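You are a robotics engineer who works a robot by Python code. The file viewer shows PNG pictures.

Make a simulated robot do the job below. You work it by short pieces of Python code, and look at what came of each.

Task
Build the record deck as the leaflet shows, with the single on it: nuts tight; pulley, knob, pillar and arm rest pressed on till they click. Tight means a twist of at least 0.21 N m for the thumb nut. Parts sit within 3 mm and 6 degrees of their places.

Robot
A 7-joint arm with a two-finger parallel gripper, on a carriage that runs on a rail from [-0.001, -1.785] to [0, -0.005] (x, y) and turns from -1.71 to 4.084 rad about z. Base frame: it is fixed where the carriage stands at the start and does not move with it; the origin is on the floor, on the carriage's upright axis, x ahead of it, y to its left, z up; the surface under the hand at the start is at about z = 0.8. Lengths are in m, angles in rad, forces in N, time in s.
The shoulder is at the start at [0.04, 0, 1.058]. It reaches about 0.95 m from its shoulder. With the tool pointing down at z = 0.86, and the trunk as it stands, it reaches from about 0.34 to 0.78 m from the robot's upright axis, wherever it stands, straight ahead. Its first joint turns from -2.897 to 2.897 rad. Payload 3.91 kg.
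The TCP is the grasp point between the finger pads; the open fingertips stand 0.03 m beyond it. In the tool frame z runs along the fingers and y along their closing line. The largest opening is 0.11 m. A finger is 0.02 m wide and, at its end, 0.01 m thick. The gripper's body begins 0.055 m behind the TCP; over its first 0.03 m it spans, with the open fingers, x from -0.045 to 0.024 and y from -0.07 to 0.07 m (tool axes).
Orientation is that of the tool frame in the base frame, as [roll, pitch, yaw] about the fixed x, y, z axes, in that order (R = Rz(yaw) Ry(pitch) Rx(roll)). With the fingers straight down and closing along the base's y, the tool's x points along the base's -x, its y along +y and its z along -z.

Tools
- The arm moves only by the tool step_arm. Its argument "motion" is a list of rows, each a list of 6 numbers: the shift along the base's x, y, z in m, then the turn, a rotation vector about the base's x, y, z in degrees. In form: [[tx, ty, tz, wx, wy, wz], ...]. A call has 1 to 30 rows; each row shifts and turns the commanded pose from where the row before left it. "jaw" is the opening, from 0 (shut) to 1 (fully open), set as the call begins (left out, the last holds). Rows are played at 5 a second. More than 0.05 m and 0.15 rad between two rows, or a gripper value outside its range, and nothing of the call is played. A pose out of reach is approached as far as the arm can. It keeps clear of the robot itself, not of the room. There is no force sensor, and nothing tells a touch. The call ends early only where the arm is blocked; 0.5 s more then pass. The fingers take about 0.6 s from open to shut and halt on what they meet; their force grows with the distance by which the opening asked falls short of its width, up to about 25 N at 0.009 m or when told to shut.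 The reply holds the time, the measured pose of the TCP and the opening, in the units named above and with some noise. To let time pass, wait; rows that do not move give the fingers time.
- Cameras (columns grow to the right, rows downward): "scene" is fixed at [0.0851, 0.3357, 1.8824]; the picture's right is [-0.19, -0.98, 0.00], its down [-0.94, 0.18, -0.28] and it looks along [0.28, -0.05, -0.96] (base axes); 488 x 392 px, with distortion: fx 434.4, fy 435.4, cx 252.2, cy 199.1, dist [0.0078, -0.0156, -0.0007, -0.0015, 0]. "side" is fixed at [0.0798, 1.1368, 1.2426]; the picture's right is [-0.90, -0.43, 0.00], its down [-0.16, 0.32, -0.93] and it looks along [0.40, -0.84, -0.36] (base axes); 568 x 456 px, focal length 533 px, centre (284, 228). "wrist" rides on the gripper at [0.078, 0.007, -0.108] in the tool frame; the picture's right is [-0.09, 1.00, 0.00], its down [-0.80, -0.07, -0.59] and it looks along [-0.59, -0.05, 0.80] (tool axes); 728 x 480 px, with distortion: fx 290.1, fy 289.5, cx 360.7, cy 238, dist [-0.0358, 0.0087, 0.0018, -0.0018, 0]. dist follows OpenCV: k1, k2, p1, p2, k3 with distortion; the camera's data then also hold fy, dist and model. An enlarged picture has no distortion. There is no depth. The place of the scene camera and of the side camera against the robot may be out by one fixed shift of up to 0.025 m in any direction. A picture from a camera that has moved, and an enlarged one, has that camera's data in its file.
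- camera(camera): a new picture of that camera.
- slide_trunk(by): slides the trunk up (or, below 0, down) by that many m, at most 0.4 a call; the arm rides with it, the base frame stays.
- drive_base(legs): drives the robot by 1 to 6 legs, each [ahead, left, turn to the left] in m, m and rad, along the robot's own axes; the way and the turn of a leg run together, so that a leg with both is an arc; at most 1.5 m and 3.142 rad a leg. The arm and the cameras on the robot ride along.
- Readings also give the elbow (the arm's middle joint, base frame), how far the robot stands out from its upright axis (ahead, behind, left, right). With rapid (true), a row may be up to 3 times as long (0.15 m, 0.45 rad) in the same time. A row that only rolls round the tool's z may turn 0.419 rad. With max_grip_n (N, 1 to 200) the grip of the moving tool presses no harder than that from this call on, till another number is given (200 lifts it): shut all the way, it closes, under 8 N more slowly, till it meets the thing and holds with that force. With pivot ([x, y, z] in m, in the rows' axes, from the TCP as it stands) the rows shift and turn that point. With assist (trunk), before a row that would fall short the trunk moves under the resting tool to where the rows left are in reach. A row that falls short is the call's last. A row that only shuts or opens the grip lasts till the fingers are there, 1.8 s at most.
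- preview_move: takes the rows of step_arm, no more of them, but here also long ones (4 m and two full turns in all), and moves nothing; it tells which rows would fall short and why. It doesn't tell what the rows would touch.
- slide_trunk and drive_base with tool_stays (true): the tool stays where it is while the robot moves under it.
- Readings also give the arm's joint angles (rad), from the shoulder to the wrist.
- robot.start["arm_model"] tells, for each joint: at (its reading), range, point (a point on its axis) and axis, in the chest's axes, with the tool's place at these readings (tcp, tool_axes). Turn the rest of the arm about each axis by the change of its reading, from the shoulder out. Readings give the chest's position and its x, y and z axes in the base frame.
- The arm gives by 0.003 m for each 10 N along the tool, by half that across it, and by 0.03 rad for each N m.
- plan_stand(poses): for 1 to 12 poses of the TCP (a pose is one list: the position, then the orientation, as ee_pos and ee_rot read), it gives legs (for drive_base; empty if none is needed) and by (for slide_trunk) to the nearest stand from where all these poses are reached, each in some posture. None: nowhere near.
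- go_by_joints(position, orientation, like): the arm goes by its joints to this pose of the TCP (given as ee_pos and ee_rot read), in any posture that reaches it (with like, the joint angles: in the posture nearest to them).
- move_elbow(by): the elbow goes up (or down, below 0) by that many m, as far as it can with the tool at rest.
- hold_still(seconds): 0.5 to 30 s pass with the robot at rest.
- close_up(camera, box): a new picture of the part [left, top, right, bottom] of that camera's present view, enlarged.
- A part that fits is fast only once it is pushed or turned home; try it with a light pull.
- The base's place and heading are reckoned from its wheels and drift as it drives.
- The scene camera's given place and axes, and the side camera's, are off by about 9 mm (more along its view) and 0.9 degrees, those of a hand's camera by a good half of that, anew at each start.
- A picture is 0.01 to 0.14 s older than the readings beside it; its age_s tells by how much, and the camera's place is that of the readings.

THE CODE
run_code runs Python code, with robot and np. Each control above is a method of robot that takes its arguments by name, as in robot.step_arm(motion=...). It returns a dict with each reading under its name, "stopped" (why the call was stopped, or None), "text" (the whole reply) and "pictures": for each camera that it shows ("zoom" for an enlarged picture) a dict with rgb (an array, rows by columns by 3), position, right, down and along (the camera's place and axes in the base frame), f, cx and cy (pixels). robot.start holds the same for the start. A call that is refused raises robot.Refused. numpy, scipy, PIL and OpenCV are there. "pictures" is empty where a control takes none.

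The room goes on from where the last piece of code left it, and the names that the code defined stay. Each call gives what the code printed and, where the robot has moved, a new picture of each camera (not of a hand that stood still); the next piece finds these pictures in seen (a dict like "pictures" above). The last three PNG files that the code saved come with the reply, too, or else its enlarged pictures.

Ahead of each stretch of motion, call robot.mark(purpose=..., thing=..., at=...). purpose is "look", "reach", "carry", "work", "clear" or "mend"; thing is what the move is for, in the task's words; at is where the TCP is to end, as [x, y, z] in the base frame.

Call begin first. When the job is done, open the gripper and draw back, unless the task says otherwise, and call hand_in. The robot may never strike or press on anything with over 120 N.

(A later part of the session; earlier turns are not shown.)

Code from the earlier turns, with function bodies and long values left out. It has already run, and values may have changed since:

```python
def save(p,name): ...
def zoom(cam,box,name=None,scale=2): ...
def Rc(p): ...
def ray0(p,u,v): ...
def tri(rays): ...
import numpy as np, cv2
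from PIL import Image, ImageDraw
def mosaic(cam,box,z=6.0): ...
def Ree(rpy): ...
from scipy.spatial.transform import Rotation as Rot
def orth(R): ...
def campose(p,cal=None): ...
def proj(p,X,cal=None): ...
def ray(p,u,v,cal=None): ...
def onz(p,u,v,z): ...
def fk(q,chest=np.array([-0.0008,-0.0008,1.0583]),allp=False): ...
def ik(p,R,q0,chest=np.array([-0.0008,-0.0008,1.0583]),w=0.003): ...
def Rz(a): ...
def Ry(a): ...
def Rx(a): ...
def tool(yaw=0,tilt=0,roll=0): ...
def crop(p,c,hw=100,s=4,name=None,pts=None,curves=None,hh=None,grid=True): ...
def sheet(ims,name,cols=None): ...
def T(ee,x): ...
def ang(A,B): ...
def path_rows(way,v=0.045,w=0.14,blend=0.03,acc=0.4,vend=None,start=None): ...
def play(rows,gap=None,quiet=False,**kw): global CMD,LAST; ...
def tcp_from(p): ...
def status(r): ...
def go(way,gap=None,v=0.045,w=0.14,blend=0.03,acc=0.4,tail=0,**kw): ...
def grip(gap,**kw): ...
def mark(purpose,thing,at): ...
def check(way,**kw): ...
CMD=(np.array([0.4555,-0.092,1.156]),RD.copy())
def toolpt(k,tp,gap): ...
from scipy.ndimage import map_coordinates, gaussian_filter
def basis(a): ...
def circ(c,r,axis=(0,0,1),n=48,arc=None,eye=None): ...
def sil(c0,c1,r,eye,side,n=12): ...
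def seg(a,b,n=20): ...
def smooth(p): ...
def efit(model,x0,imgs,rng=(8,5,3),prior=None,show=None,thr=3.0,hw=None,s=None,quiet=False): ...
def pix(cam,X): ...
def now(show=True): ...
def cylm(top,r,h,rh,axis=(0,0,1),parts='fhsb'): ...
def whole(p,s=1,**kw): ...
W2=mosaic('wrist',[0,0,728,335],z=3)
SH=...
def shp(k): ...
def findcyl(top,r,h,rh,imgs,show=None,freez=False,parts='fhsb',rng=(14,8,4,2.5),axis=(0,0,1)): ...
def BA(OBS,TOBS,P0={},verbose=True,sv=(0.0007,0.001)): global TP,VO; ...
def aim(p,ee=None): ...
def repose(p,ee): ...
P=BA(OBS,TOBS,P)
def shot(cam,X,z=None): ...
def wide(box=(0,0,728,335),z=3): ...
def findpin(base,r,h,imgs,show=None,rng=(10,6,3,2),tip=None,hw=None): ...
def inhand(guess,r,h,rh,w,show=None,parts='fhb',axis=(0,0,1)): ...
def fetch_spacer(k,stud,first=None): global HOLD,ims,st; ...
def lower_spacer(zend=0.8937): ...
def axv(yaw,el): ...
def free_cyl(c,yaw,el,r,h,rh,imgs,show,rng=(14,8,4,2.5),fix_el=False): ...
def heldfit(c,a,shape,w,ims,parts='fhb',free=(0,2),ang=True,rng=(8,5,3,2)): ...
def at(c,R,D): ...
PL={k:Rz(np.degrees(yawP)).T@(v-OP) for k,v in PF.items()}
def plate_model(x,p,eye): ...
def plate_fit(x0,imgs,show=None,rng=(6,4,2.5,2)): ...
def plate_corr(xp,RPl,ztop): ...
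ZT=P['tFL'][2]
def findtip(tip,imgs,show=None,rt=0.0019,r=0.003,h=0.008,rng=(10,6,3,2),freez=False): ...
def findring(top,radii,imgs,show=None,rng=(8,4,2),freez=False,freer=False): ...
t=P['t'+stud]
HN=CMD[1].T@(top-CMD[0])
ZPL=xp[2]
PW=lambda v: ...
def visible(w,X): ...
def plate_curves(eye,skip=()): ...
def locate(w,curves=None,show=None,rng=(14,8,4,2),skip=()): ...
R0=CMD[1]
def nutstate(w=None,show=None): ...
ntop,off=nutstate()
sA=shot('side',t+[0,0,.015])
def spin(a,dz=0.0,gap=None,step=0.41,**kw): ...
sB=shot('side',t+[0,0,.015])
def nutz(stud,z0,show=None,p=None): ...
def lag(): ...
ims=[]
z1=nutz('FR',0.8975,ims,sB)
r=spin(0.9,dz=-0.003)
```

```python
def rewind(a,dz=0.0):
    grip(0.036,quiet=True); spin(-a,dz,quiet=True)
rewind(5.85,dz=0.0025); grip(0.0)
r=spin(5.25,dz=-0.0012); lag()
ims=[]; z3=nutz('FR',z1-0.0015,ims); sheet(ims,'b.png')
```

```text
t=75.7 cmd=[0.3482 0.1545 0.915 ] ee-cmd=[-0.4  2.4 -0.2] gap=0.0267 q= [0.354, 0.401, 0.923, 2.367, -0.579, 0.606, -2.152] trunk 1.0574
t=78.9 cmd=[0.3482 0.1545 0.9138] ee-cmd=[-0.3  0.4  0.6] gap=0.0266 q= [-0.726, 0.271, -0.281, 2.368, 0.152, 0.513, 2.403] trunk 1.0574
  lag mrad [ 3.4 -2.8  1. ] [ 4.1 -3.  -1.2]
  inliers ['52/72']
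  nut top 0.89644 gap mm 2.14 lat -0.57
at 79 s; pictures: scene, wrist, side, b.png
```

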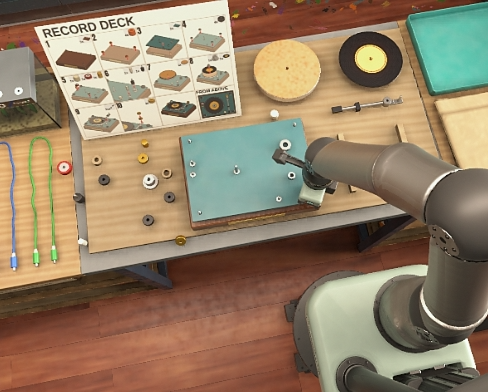

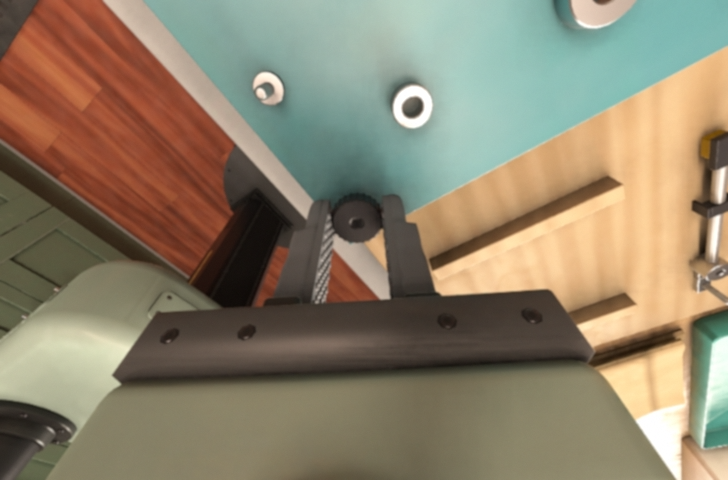

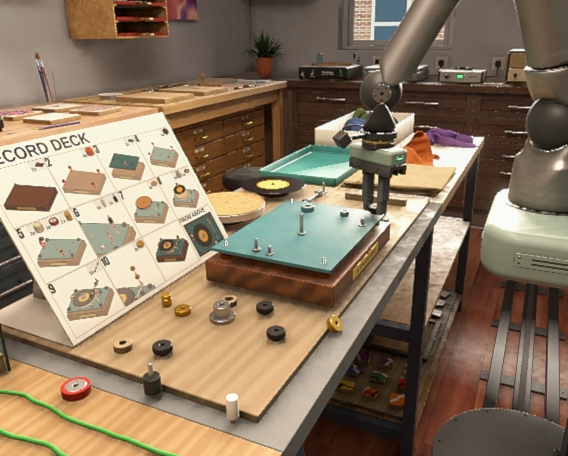

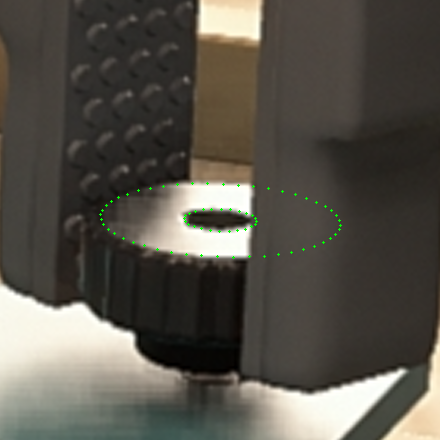

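```python
spin(0.55,quiet=True)
rewind(6.6); print(LAST['joint angles']); grip(0.0)
r=spin(6.6,dz=-0.001); lag(); print(r['text'])
sdp=shot('side',t+[0,0,.015]); crop(sdp,proj(sdp,t+[0,0,.005]),hw=80,s=5,name='b.png');
```

```text
[0.49, 0.503, 1.101, 2.368, -0.761, 0.677, -2.782]
t=84.6 cmd=[0.3482 0.1545 0.9138] ee-cmd=[-1.5  1.1  0.9] gap=0.0268 q= [0.49, 0.503, 1.101, 2.368, -0.761, 0.677, -2.784] trunk 1.0574
t=88.4 cmd=[0.3482 0.1545 0.9128] ee-cmd=[-1.1  0.7 -0.8] gap=0.0265 q= [-0.859, 0.288, -0.424, 2.37, 0.234, 0.517, 2.876] trunk 1.0575
  lag mrad [ 0.3 -3.3 -0.3] [-2.2 -3.5 -0.2]
time_s: 88.4
ee_pos: [0.3471, 0.1552, 0.912]
ee_rot: [3.138, -0.002, 0.512]
finger_gap: 0.0265
joint angles: [-0.859, 0.288, -0.424, 2.37, 0.234, 0.517, 2.876]
elbow: [0.1414, 0.0934, 1.4126]
joints allow a turn about the tool's z of: [1.047, -6.283]
trunk travel left (down, up): [-0.503, 0.087]
robot x, y, heading: [-0.0019, -0.0006, 0.003]
stands out: [0.444, 0.209, 0.255, 1.994]
chest position: [0.0003, -0.0009, 1.0575]
chest axes: [[1.0, 0.0, -0.0001], [0.0, 1.0, 0.0], [0.0001, 0.0, 1.0]]
at 88 s; pictures: scene, wrist, side, b.png
```

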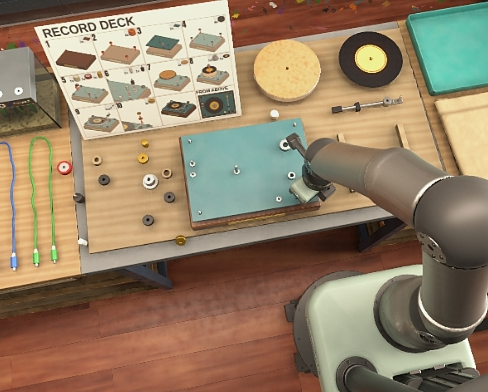

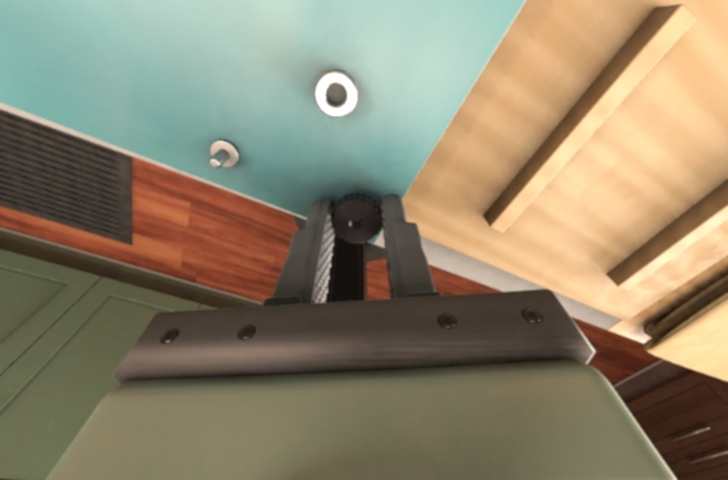

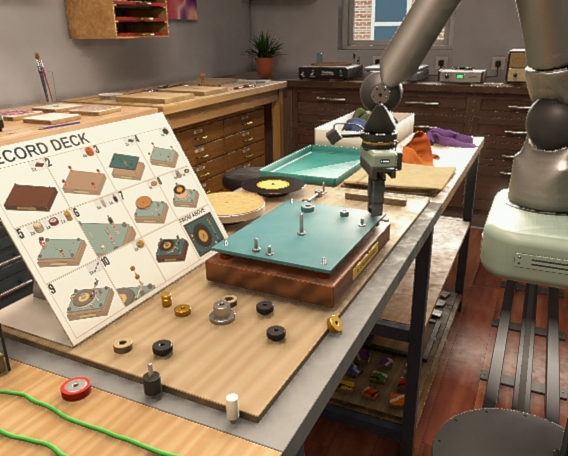

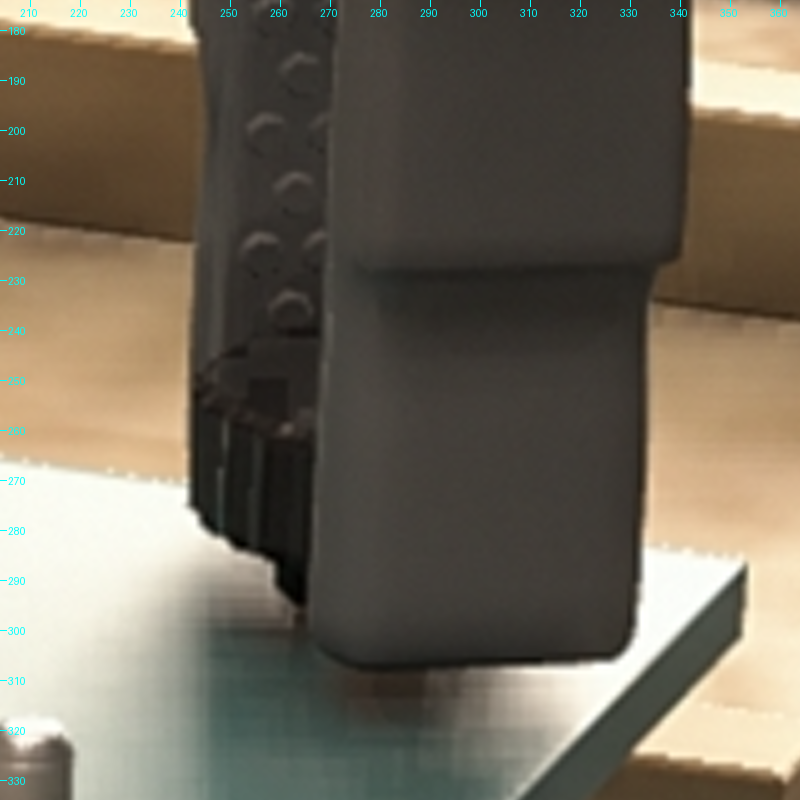

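```python
rewind(6.6); grip(0.0,quiet=True)
spin(5.3,dz=-0.0008); lg=lag(); used=5.3
while lg<0.006 and used<6.5:
    spin(0.4,dz=-0.00006); used+=0.4; lg=lag()
print(used)
sdp=shot('side',t+[0,0,.015]); crop(sdp,proj(sdp,t+[0,0,.005]),hw=80,s=5,name='b.png');
```

```text
t=96.7 cmd=[0.3482 0.1545 0.912 ] ee-cmd=[-0.2  0.8  0.1] gap=0.0271 q= [-0.592, 0.269, -0.134, 2.372, 0.073, 0.499, 1.726] trunk 1.0571
  lag mrad [ 2.  -4.8  1.6] [ 0.1 -4.7 -2.2]
t=97.5 cmd=[0.3482 0.1545 0.9119] ee-cmd=[-0.7  0.8  0.1] gap=0.0271 q= [-0.674, 0.272, -0.223, 2.372, 0.124, 0.503, 2.08] trunk 1.0571
  lag mrad [ 3.5 -3.9 -0.5] [ 0.6 -2.7 -2.2]
t=98.2 cmd=[0.3482 0.1545 0.9119] ee-cmd=[-0.6  0.5  0.1] gap=0.0271 q= [-0.757, 0.279, -0.314, 2.372, 0.176, 0.506, 2.429] trunk 1.0571
  lag mrad [ 1.8 -3.9  1.3] [ 2.5 -3.5  0.8]
t=98.9 cmd=[0.3482 0.1545 0.9118] ee-cmd=[-0.8  0.7  0.1] gap=0.0271 q= [-0.84, 0.29, -0.407, 2.37, 0.234, 0.515, 2.775] trunk 1.0571
  lag mrad [ 4.2 -0.6  1.6] [ 3.8 -1.  -1.2]
6.500000000000001
at 99 s; pictures: scene, wrist, side, b.png
```

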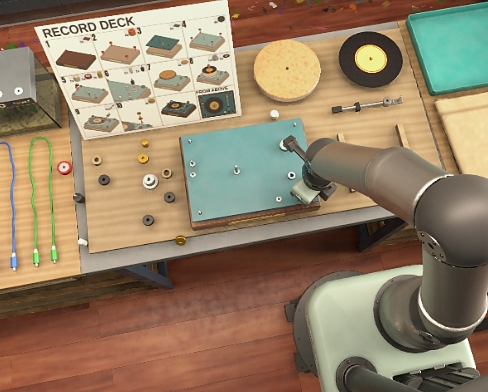

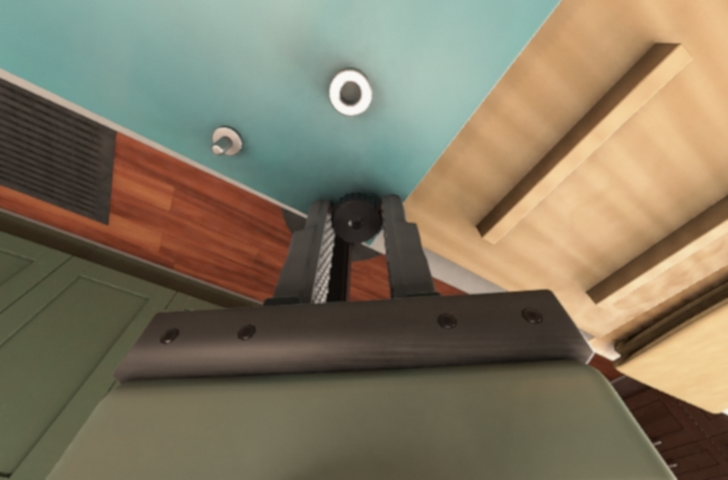

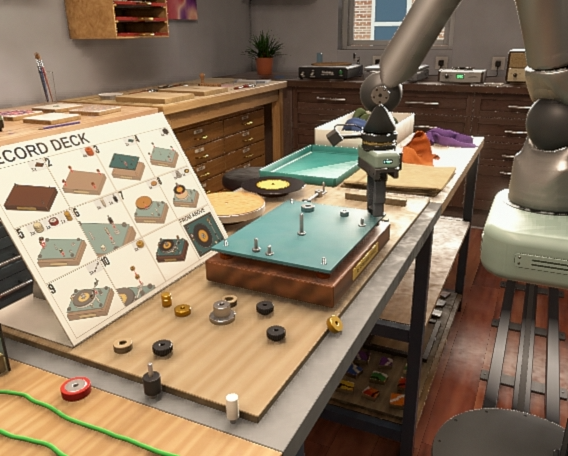

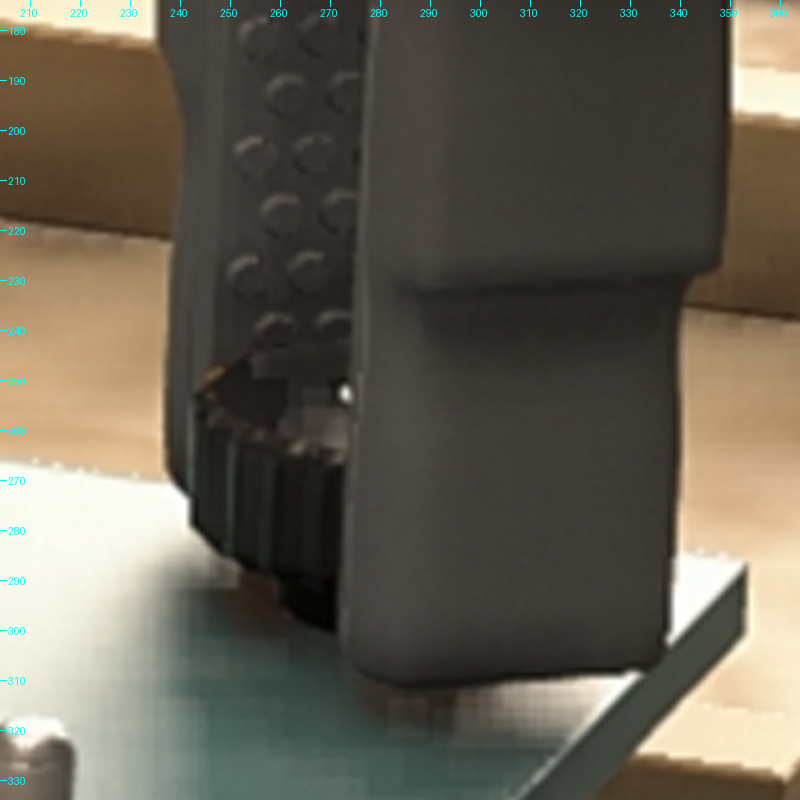

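```python
rewind(4.3); lag()
ims=[]; z4=nutz('FR',0.8944,ims)
sdp=shot('side',t+[0,0,.015]); ims.append(crop(sdp,proj(sdp,t+[0,0,.0]),hw=70,s=5))
grip(0.0); lag()
ims.append(whole(shot('wrist',T(CMD,HN),z=6),grid=False)); sheet(ims,'b.png')
```

```text
lag mrad [-0.3 -3.3  4.7] [-0.7 -1.8  4. ]
  inliers ['64/72']
  nut top 0.89432 gap mm 0.02 lat -0.21
t=103.0 cmd=[0.3482 0.1545 0.9118] ee-cmd=[-1.4  1.1  0.3] gap=0.0267 q= [0.065, 0.319, 0.588, 2.37, -0.354, 0.529, -0.965] trunk 1.0577
  lag mrad [-0.4 -3.7  6.6] [ 1.5 -2.3  4. ]
at 103 s; pictures: scene, wrist, side
```

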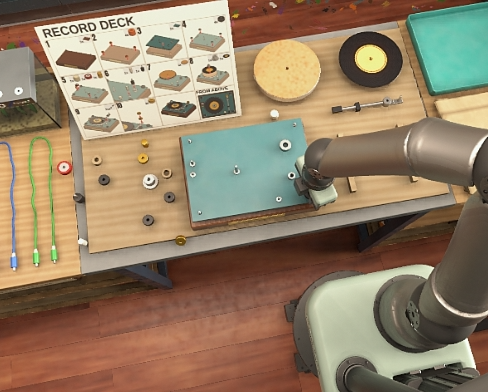

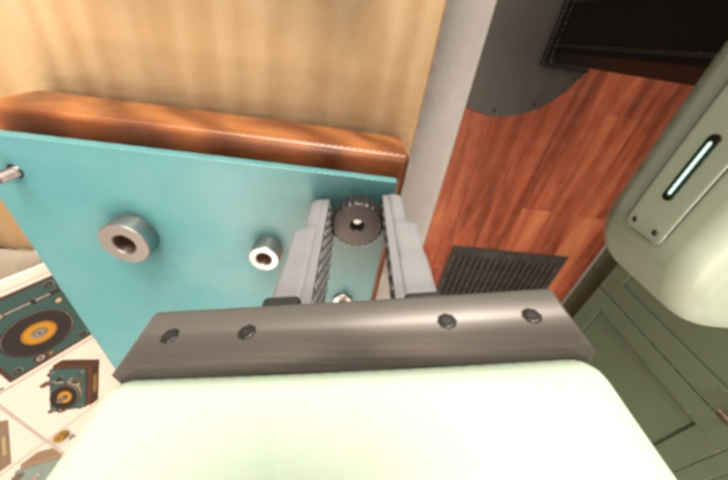

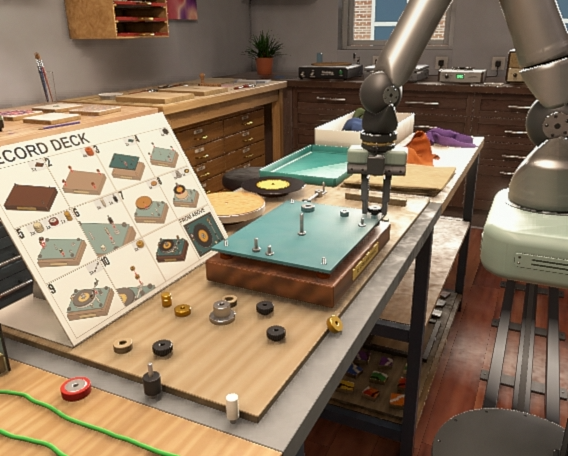

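```python
def knurl(w5=None,H=None):
    "phase of the knurl against the fingers, deg (mod 15)"
    w5=w5 or shot('wrist',T(CMD,HN),z=6); top=np.array(T(CMD,HN if H is None else H))
    x=efit(lambda x,p,e:[circ(np.r_[x,top[2]],r,n=36) for r in (.0125,.0038)],top[:2],[w5],rng=(12,6,3),thr=2,quiet=True); top=np.r_[x,top[2]]
    th=np.radians(np.r_[np.arange(-50,50,0.25),np.arange(130,230,0.25)]); g=smooth(w5).mean(2); out=[]
    for rr,dz,sl in [(0.0136,-0.0003,slice(400,800)),(0.0136,-0.0093,slice(0,400))]:
        X=top+np.c_[rr*np.cos(th[sl]),rr*np.sin(th[sl]),0*th[sl]]@CMD[1].T+[0,0,dz]; u=proj(w5,X)
        v=map_coordinates(g,[u[:,1],u[:,0]],order=1); v=(v-v.mean())*np.hanning(len(v))
        c=(v*np.exp(-1j*24*th[sl])).sum(); out.append((round(np.degrees(-np.angle(c))/24%15,1),round(abs(c)/len(v),1)))
    print('  knurl',out); return w5
HN=np.array([0,0,0.9118-0.8943])
ws=[knurl()]; lg=0; used=0
while lg<0.007 and used<3.9:
    spin(0.4,dz=-0.00003); used+=0.4; lg=lag(); ws.append(knurl())
print(used)
sheet([crop(w_,(364,240),hw=200,s=1.2,grid=False) for w_ in ws[-4:]],'c.png')
```

```text
knurl [(np.float64(0.8), np.float64(0.1)), (np.float64(1.0), np.float64(1.7))]
t=103.6 cmd=[0.3482 0.1545 0.9118] ee-cmd=[-1.5  1.2  0.2] gap=0.0267 q= [-0.024, 0.302, 0.49, 2.37, -0.291, 0.518, -0.625] trunk 1.0577
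  lag mrad [-0.  -4.5  6.9] [-2.7 -3.1  5. ]
  knurl [(np.float64(14.6), np.float64(0.1)), (np.float64(0.7), np.float64(2.0))]
t=104.3 cmd=[0.3482 0.1545 0.9118] ee-cmd=[-1.6  1.2  0.2] gap=0.0267 q= [-0.106, 0.29, 0.398, 2.37, -0.232, 0.51, -0.288] trunk 1.0577
  lag mrad [-1.5 -0.3 10.5] [ 0.5 -1.1 10. ]
  knurl [(np.float64(1.8), np.float64(0.1)), (np.float64(0.5), np.float64(1.7))]
0.8
at 104 s; pictures: scene, wrist, side, c.png
```

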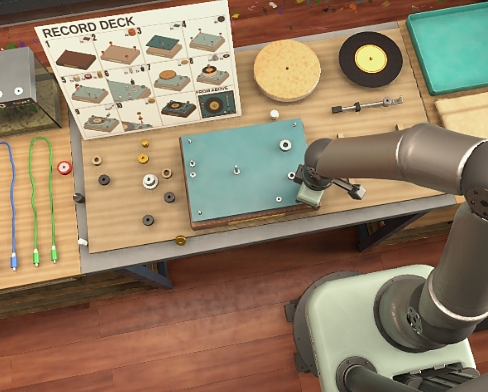

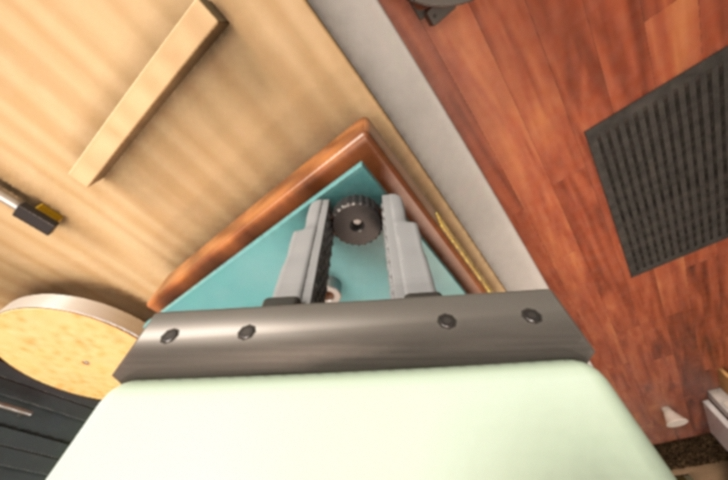

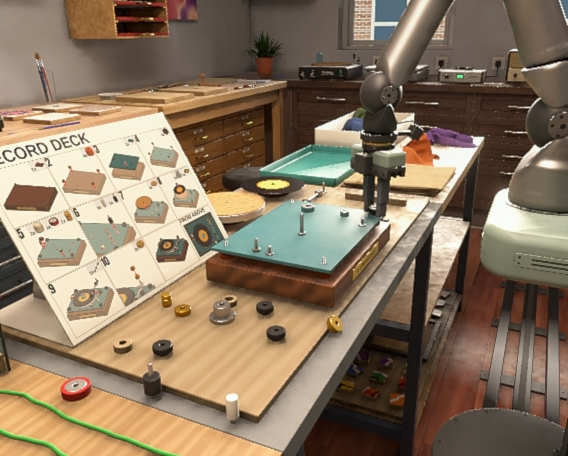

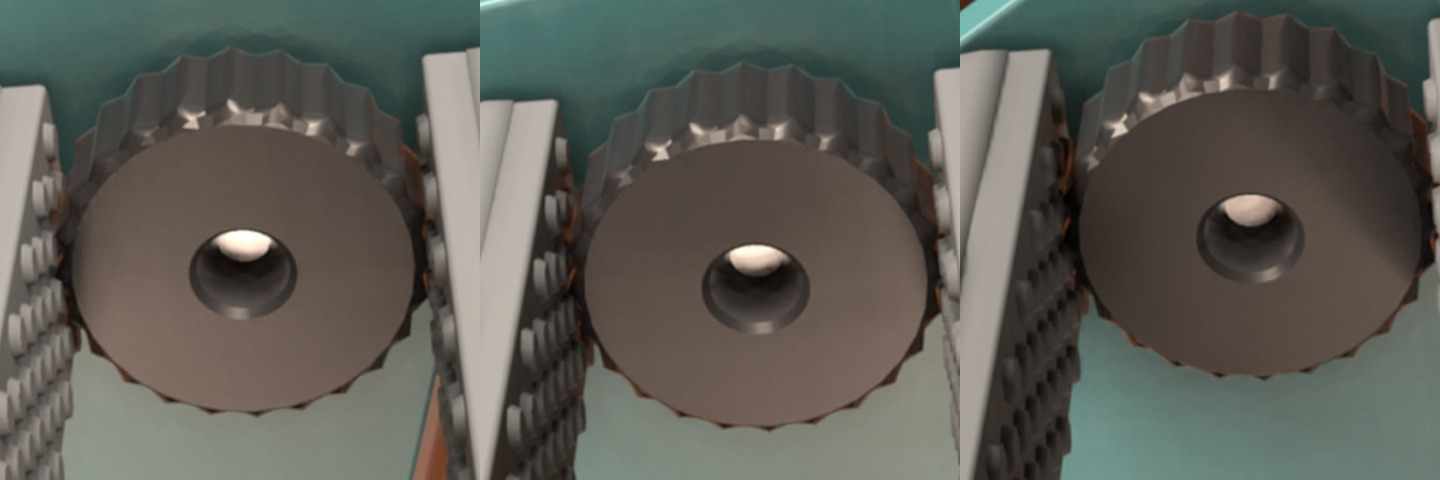

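```python
spin(0.4,dz=0); lg=lag(); ws.append(knurl())
sheet([crop(w_,(364,240),hw=200,s=1.2,grid=False) for w_ in ws[-2:]],'c.png')
```

```text
t=105.1 cmd=[0.3482 0.1545 0.9118] ee-cmd=[-1.7  1.3  0.1] gap=0.0267 q= [-0.192, 0.283, 0.304, 2.37, -0.176, 0.504, 0.061] trunk 1.0577
  lag mrad [-0.6 -3.6  8.6] [ 1.6 -1.4  8. ]
  knurl [(np.float64(0.7), np.float64(0.1)), (np.float64(14.7), np.float64(1.3))]
at 105 s; pictures: scene, wrist, side, c.png
```

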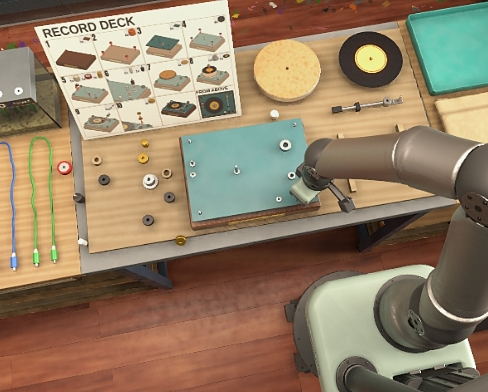

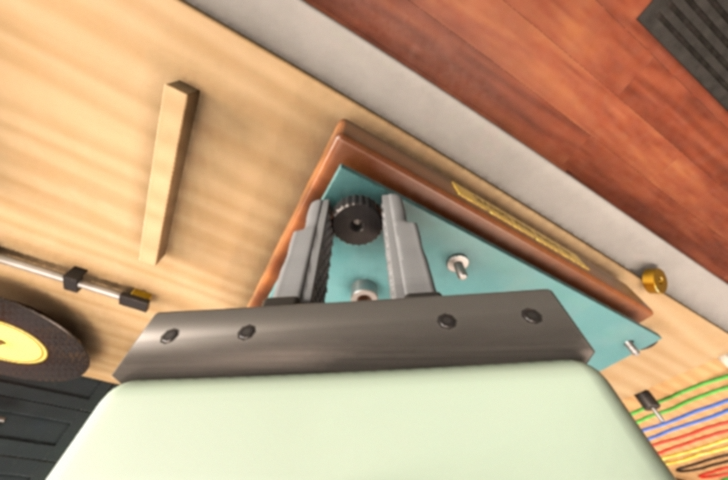

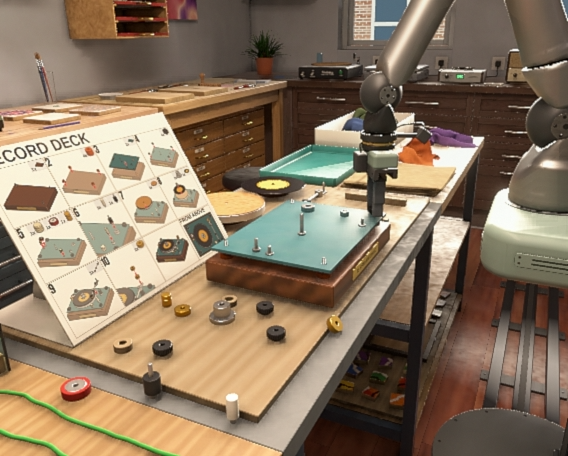

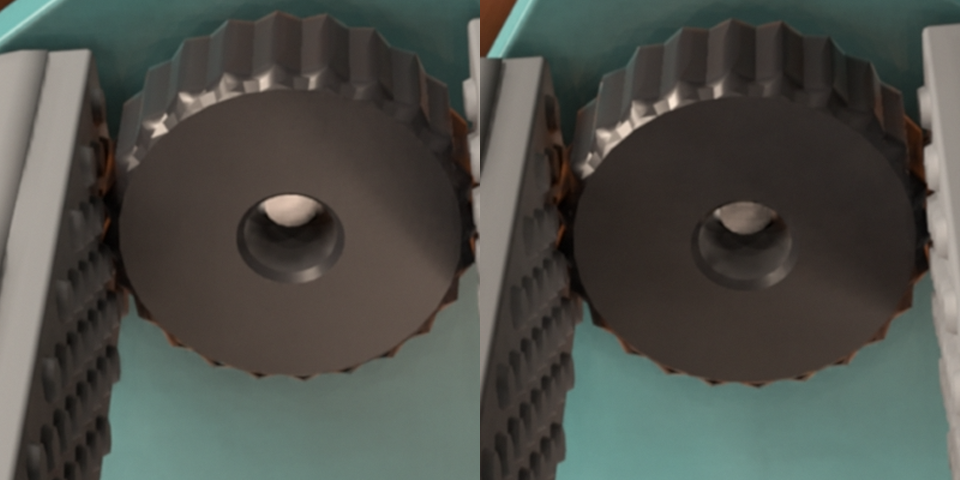

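```python
spin(0.39,dz=0); lg=lag(); ws.append(knurl())
sheet([crop(w_,(364,240),hw=200,s=1.2,grid=False) for w_ in ws[-2:]],'c.png')
```

```text
t=105.8 cmd=[0.3482 0.1545 0.9118] ee-cmd=[-1.3  1.6 -0.4] gap=0.0265 q= [-0.276, 0.278, 0.215, 2.37, -0.127, 0.501, 0.403] trunk 1.0577
  lag mrad [-2.5 -2.5 10.5] [-1.8 -4.4 10. ]
  knurl [(np.float64(1.1), np.float64(0.1)), (np.float64(13.9), np.float64(1.3))]
at 106 s; pictures: scene, wrist, side, c.png
```

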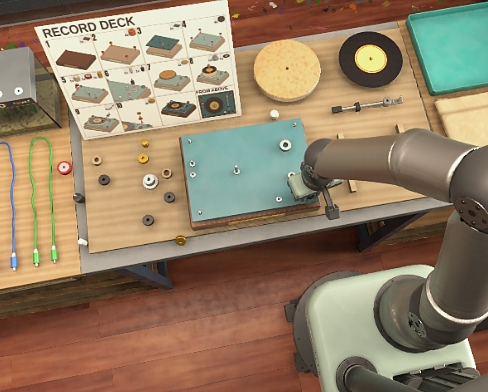

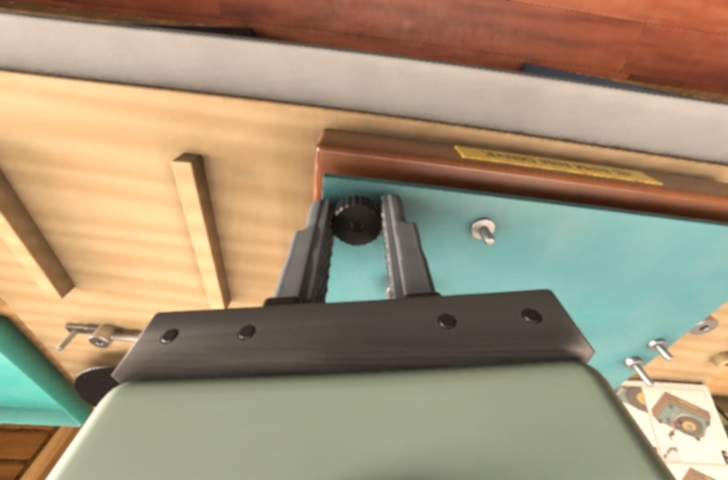

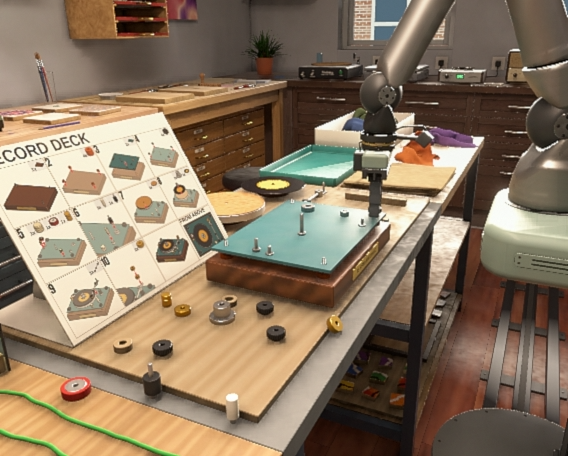

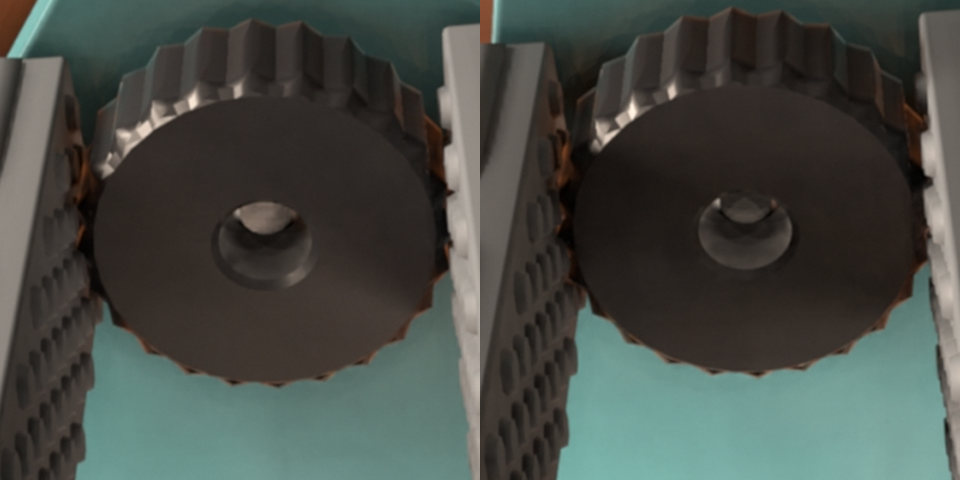

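```python
spin(0.65,dz=0); lg=lag(); ws.append(knurl())
ims=[]; nutz('FR',0.8941,ims)
sheet([crop(w_,(364,240),hw=200,s=1.2,grid=False) for w_ in ws[-2:]]+ims,'c.png')
```

```text
t=106.7 cmd=[0.3482 0.1545 0.9118] ee-cmd=[-1.6  1.8 -0.4] gap=0.0266 q= [-0.41, 0.272, 0.066, 2.372, -0.037, 0.496, 0.974] trunk 1.0577
  lag mrad [ 3.2 -2.3  0.8] [ 2.3 -3.4  2.8]
  knurl [(np.float64(2.3), np.float64(0.7)), (np.float64(6.2), np.float64(0.9))]
  inliers ['43/72']
  nut top 0.89417 gap mm -0.13 lat -0.58
at 107 s; pictures: scene, wrist, side, c.png
```

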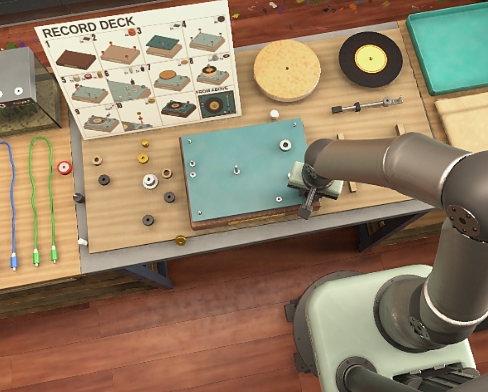

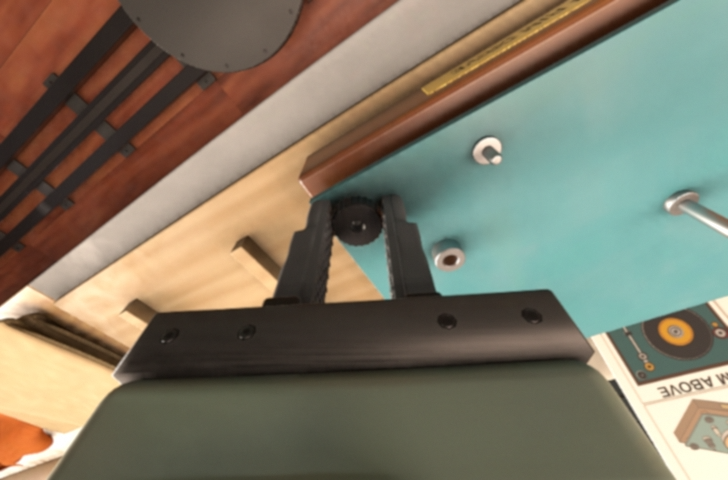

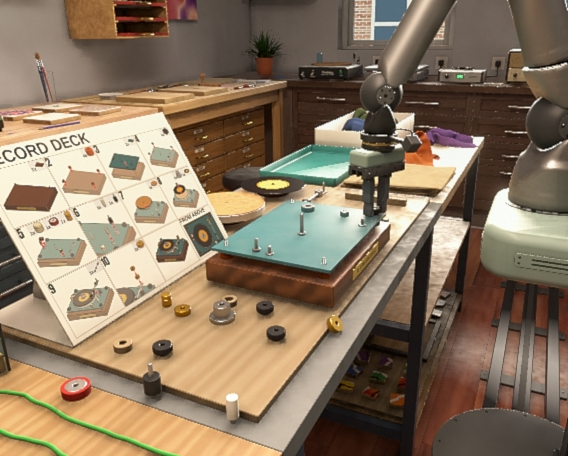

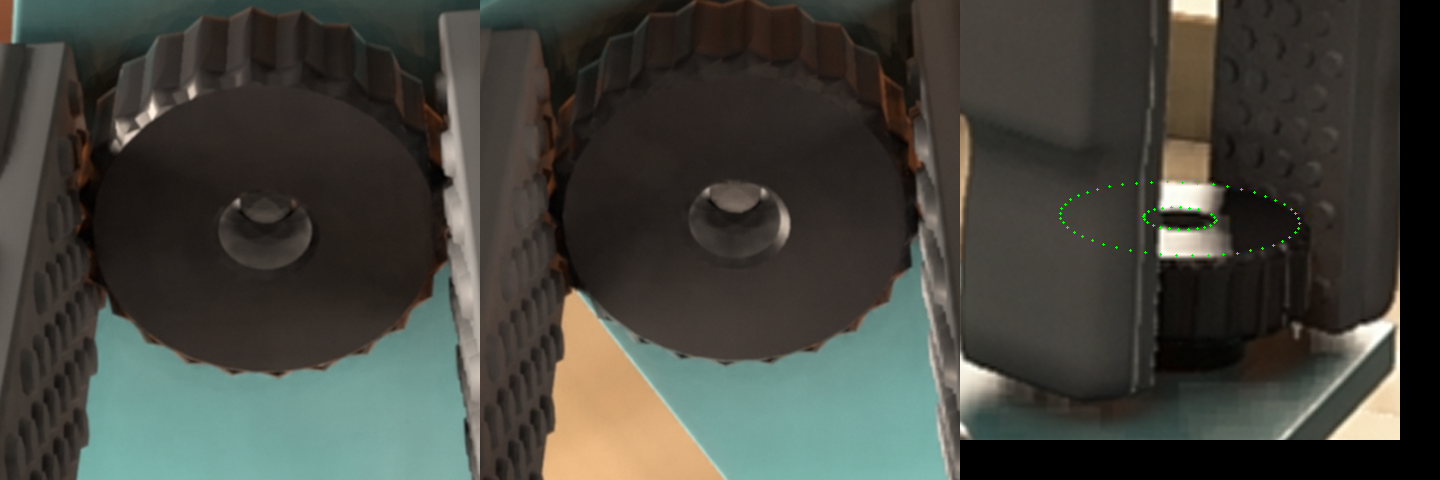

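```python
def rim(w5,top,r0=0.0115,r1=0.0155,dz=0.0,n=720):
    ee=w5['ee']; th=np.linspace(0,2*np.pi,n,endpoint=False); rr=np.linspace(r0,r1,60)
    X=top+np.stack([np.outer(rr,np.cos(th)),np.outer(rr,np.sin(th)),np.zeros((60,n))],-1)@ee[1].T+[0,0,dz]; u=proj(w5,X)
    return cv2.remap(w5['rgb'],u[...,0].astype(np.float32),u[...,1].astype(np.float32),cv2.INTER_CUBIC)
c4=findring(P['n4']+[0,.001,0],[.0125,.0038],[W2]); a=rim(W2,c4,dz=-.0005)
f=np.abs(np.fft.rfft(a[25:40].mean((0,2)))); print(np.argsort(-f[10:60])[:4]+10)
rows=[a]
for w_ in ws:
    top=T(w_['ee'],HN); x=efit(lambda x,p,e:[circ(np.r_[x,top[2]],r,n=36) for r in (.0125,.0038)],top[:2],[w_],rng=(12,6,3),thr=2,quiet=True)
    rows.append(np.clip(rim(w_,np.r_[x,top[2]],dz=-.0005).astype(float)*1.8,0,255).astype(np.uint8)); print(np.round(w_['ee'][1].T@(np.r_[x,top[2]]-w_['ee'][0])*1e3,2))
Image.fromarray(np.vstack(rows)).resize((1800,1050)).save('b.png')
```

```text
inliers ['60/72']
  ring [0.3742 0.5531 0.8264] shift mm [-0.68  0.24  0.  ] []
[24 23 25 48]
[-0.84 -0.1  17.5 ]
[-0.88 -0.04 17.5 ]
[-0.88 -0.04 17.5 ]
[-0.9  -0.04 17.5 ]
[-1.2  -0.03 17.5 ]
[-1.09  0.43 17.5 ]
at 107 s; pictures: b.png
```

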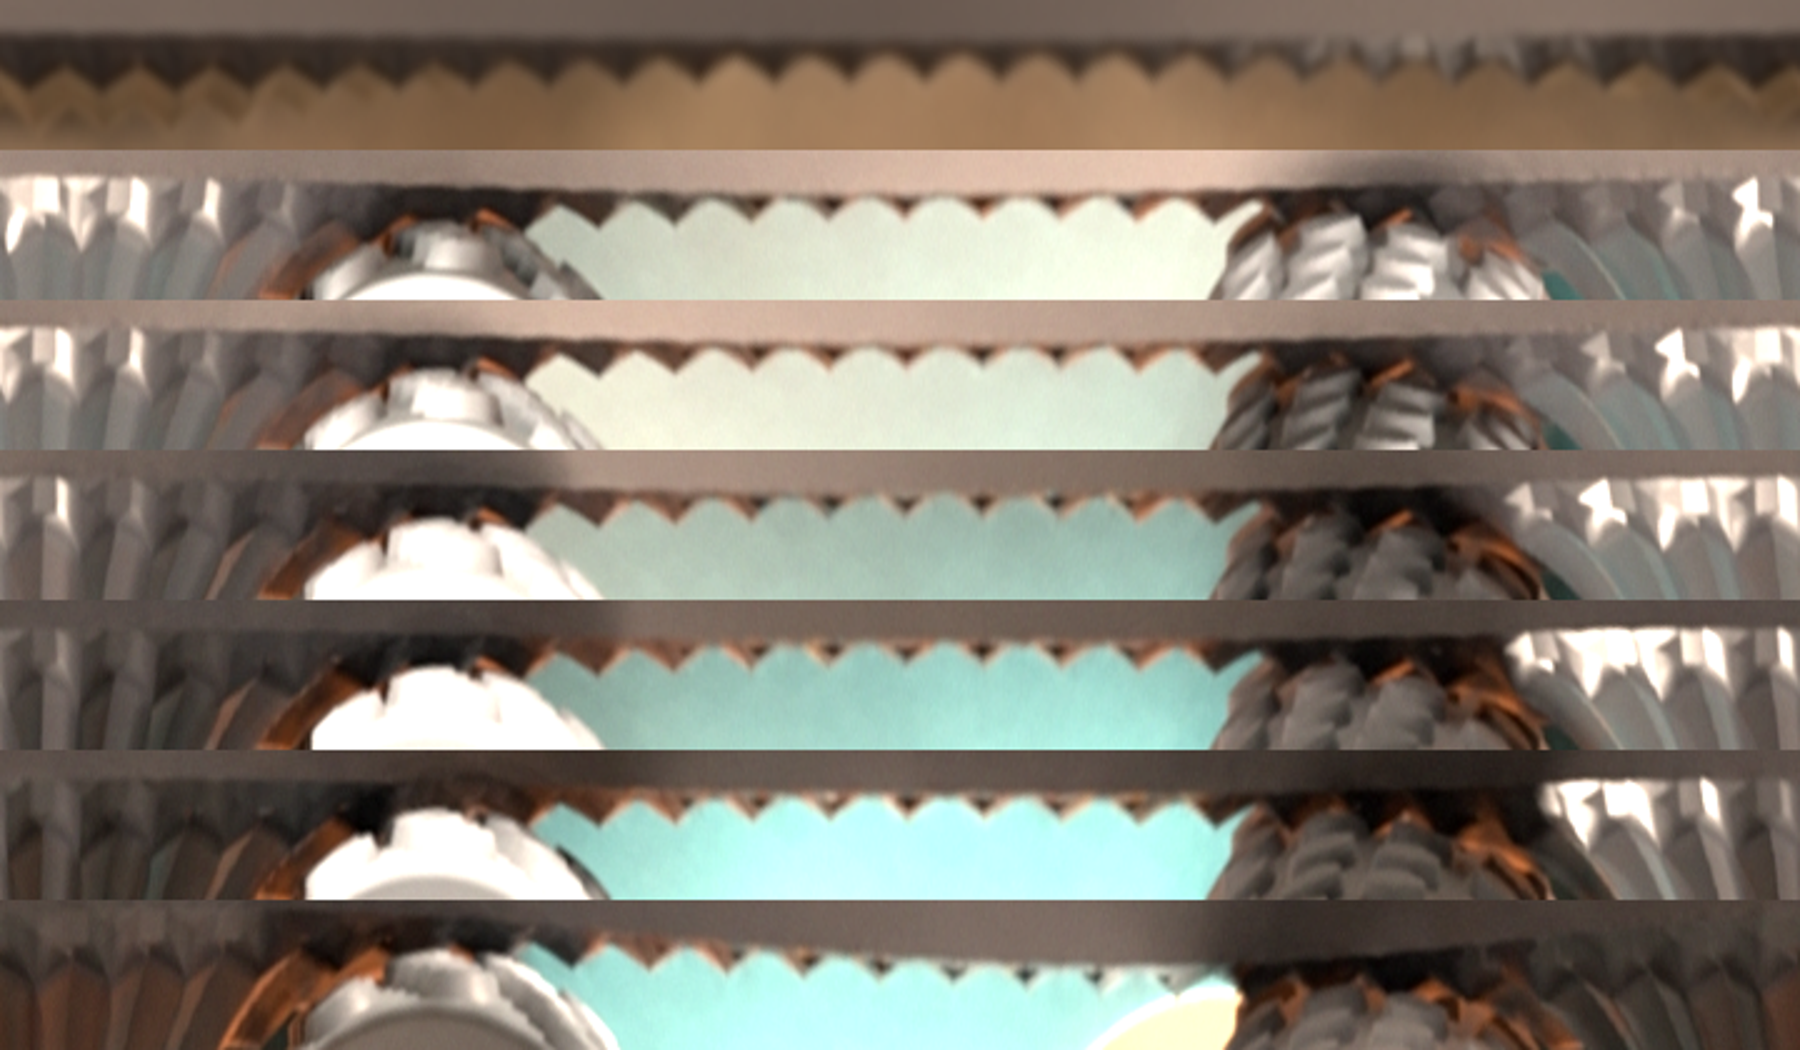

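```python
def phase(w_,H):
    top=T(w_['ee'],H); x=efit(lambda x,p,e:[circ(np.r_[x,top[2]],r,n=36) for r in (.0125,.0038)],top[:2],[w_],rng=(12,6,3),thr=2,quiet=True,prior=[.0005,.0001])
    a=rim(w_,np.r_[x,top[2]],0.0125,0.0145,dz=-.0005).astype(float).mean(2); v=np.log(a+20).mean(0)[250:470]; th=np.arange(250,470)*np.pi/360
    v=(v-cv2.GaussianBlur(v[None],(0,0),15)[0])*np.hanning(len(v)); c=(v*np.exp(-1j*24*th)).sum()
    return round(float(np.degrees(-np.angle(c))/24%15),1),round(float(abs(c)/len(v)*100),1)
print([phase(w_,HN) for w_ in ws])
spin(0.17); lag(); ws.append(shot('wrist',T(CMD,HN),z=6)); print(phase(ws[-1],HN))
sheet([crop(w_,proj(w_,T(w_['ee'],HN)),hw=200,s=1.5,grid=False) for w_ in ws[-2:]],'c.png')
```

```text
[(8.2, 2.1), (8.4, 1.9), (8.6, 1.4), (8.7, 1.5), (9.0, 1.8), (3.0, 1.6)]
t=107.2 cmd=[0.3482 0.1545 0.9118] ee-cmd=[-1.3  1.7 -0.3] gap=0.0265 q= [-0.44, 0.271, 0.031, 2.374, -0.016, 0.492, 1.112] trunk 1.0577
  lag mrad [ 3.1 -4.1 14. ] [ 1.1 -4.5 11.8]
(7.4, 1.3)
at 107 s; pictures: scene, wrist, side, c.png
```

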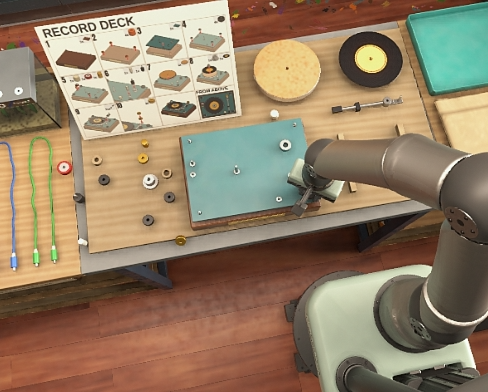

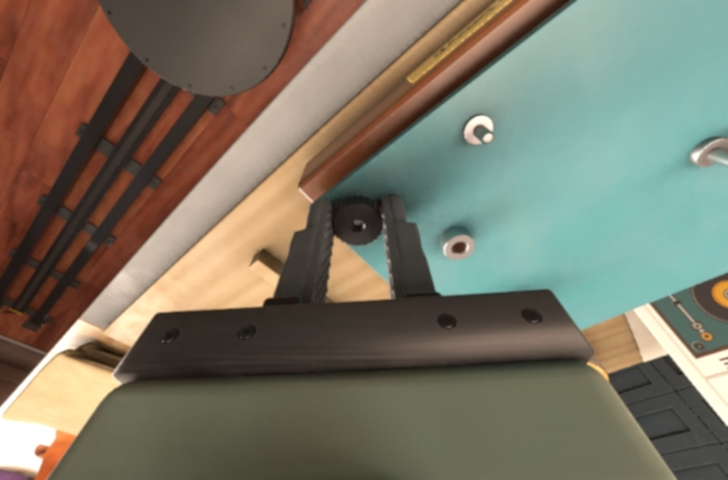

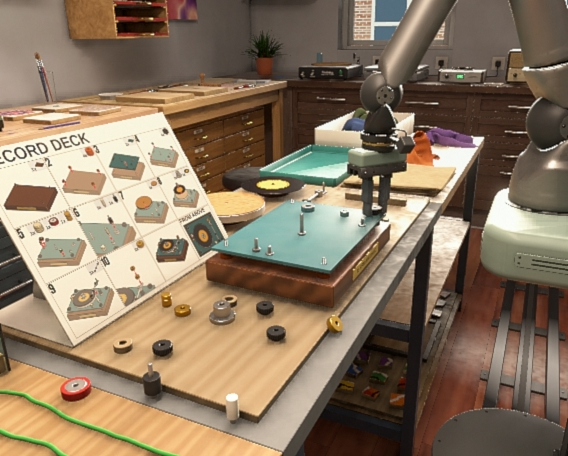

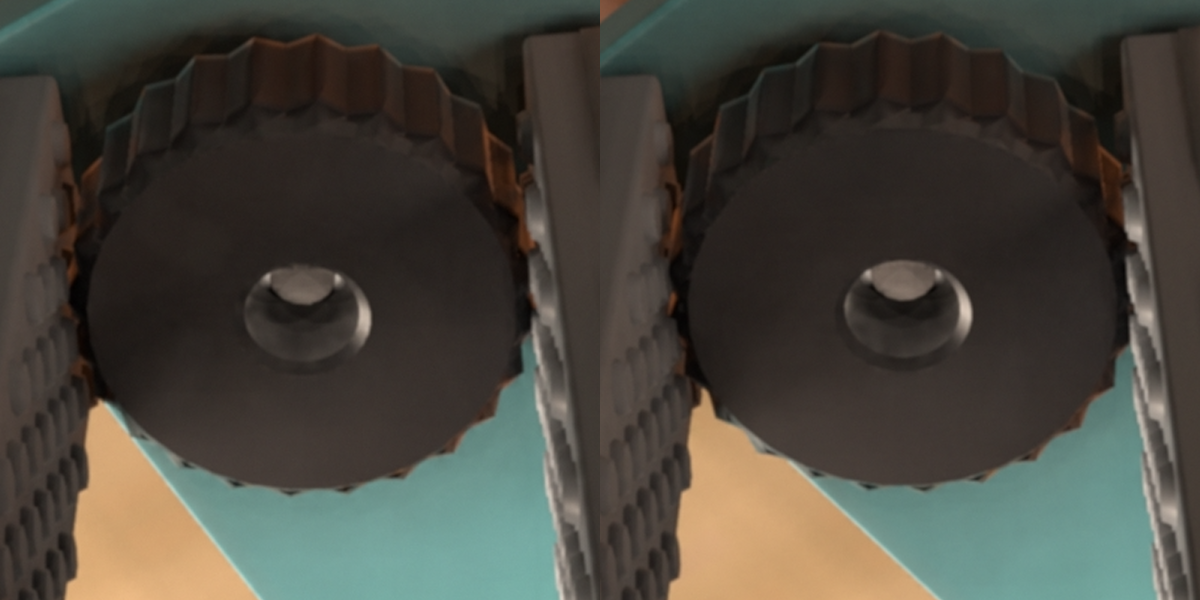

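```python
lib=r'''
def yaw_of(R): return np.degrees(np.arctan2(-R[1,0],-R[0,0]))
def locate(w,curves=None,show=None,rng=(14,8,4,2),skip=(),z0=0.0004,sz=0.0005):
    eye=campose(w)[0]; cs=[c for c in (curves if curves is not None else plate_curves(eye,skip)) if visible(w,c).all()]
    x=efit(lambda x,p,e:[c-np.r_[x,z0] for c in cs],np.zeros(2),[w],rng=rng[:2],quiet=True)
    x=efit(lambda x,p,e:[c-x for c in cs],np.r_[x,z0],[w],rng=(5,)+tuple(rng[2:]))
    if show is not None: show.append(whole(w,s=0.5,grid=False,curves=[proj(w,np.vstack(cs)-x)]))
    print('  hand off by mm',np.round(x*1e3,2)); return x
'''
open('lib16.py','w').write(lib); exec(lib)
def over_stud(stud,ims):
    global off,top,HN
    t=P['t'+stud]; w=shot('wrist',T(CMD,[0,0,.04]),z=5)
    top=findring(T(CMD,HN),[.0125,.0039],[w],ims); HN=CMD[1].T@(top-CMD[0]); print('in hand',HN*1e3)
    big=[]; off=locate(wide(),show=big); print('needed',(t-(top+off))*1e3)
    ims.append(crop(w,proj(w,t-off),hw=55,s=4,curves=[proj(w,np.vstack([sil(t-off,t-off-[0,0,.009],.003,campose(w)[0],s) for s in (1,-1)]+[circ(PW(PL['h'+stud])-off,.0038)]))]))
    sheet(ims,'b.png'); big[0].save('c.png')
def fetch_nut(k,stud,ypick=90,mid=None):
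    global HN
    ims=[]; mark('clear','thumb nut',CMD[0]+[0,0,0.05]); grip(0.038,quiet=True)
    x,y,z=P[k]; y0=yaw_of(CMD[1])
    mark('reach','thumb nut',[x,y,0.845])
    go([(np.r_[CMD[0][:2],0.975],tool(y0)),([x,y,0.975],tool(ypick-12*np.sign(ypick-y0))),([x,y,0.872],tool(ypick))],blend=0.03,w=0.145)
    w=shot('wrist',P[k]); c=findcyl(P[k],*SH['n'],[w]); c=findring(c,[.0125,.0038],[w],ims,rng=(4,2))
    assert np.linalg.norm(c-P[k])<0.004
    g=np.r_[c[:2],0.845]; go([(g,tool(ypick))],v=0.02,quiet=True); r=grip(0.0); assert 0.025<r['finger_gap']<0.029
    HN=np.array([0,0,0.845-z]); t=P['t'+stud]; yaw=np.degrees(np.arctan2(t[1],t[0]-.04))+180
    mark('carry','thumb nut',np.r_[t[:2],0.916])
    go([(np.r_[g[:2],0.975],tool(ypick+20)),(np.r_[t[:2],0.975],tool(yaw-8)),(np.r_[t[:2],ZT+0.023+0.0336],tool(yaw))],blend=[0.04,0.02],w=0.145)
    print([l for l in LAST['text'].split('\n') if 'allow' in l])
    over_stud(stud,ims)
fetch_nut('n2','BR')
```

```text
t=112.0 cmd=[0.4235 0.4923 0.872 ] ee-cmd=[-2.3  1.   0. ] gap=0.0386 q= [-0.642, 0.932, 0.454, 1.356, -0.447, 0.955, -0.38] trunk 1.0578
  inliers ['53/96']
  found [0.4242 0.4924 0.8265] shift mm [0.7 0.1 0. ]
  inliers ['66/72']
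  ring [0.4242 0.4928 0.8265] shift mm [-0.01  0.39  0.  ] []
t=113.6 cmd=[0.4242 0.4928 0.845 ] ee-cmd=[-2.2  1.5 -0.2] gap=0.027 q= [-0.651, 0.977, 0.436, 1.351, -0.459, 0.913, -0.372] trunk 1.0577
t=117.3 cmd=[0.5328 0.1534 0.9455] ee-cmd=[-1.6  0.8 -0.8] gap=0.027 q= [0.375, 0.75, 0.953, 1.785, -0.721, 1.002, -2.576] trunk 1.0576
["joints allow a turn about the tool's z of: [6.283, -0.698]"]
  inliers ['40/72']
  ring [0.5331 0.1536 0.927 ] shift mm [0.35 0.24 0.  ] []
in hand [ 0.4045 -0.1297 18.5478]
  inliers ['96/120']
  hand off by mm [0.32 1.67 0.83]
needed [ -0.666   -1.9121 -38.9312]
at 117 s; pictures: scene, wrist, side, b.png, c.png
```

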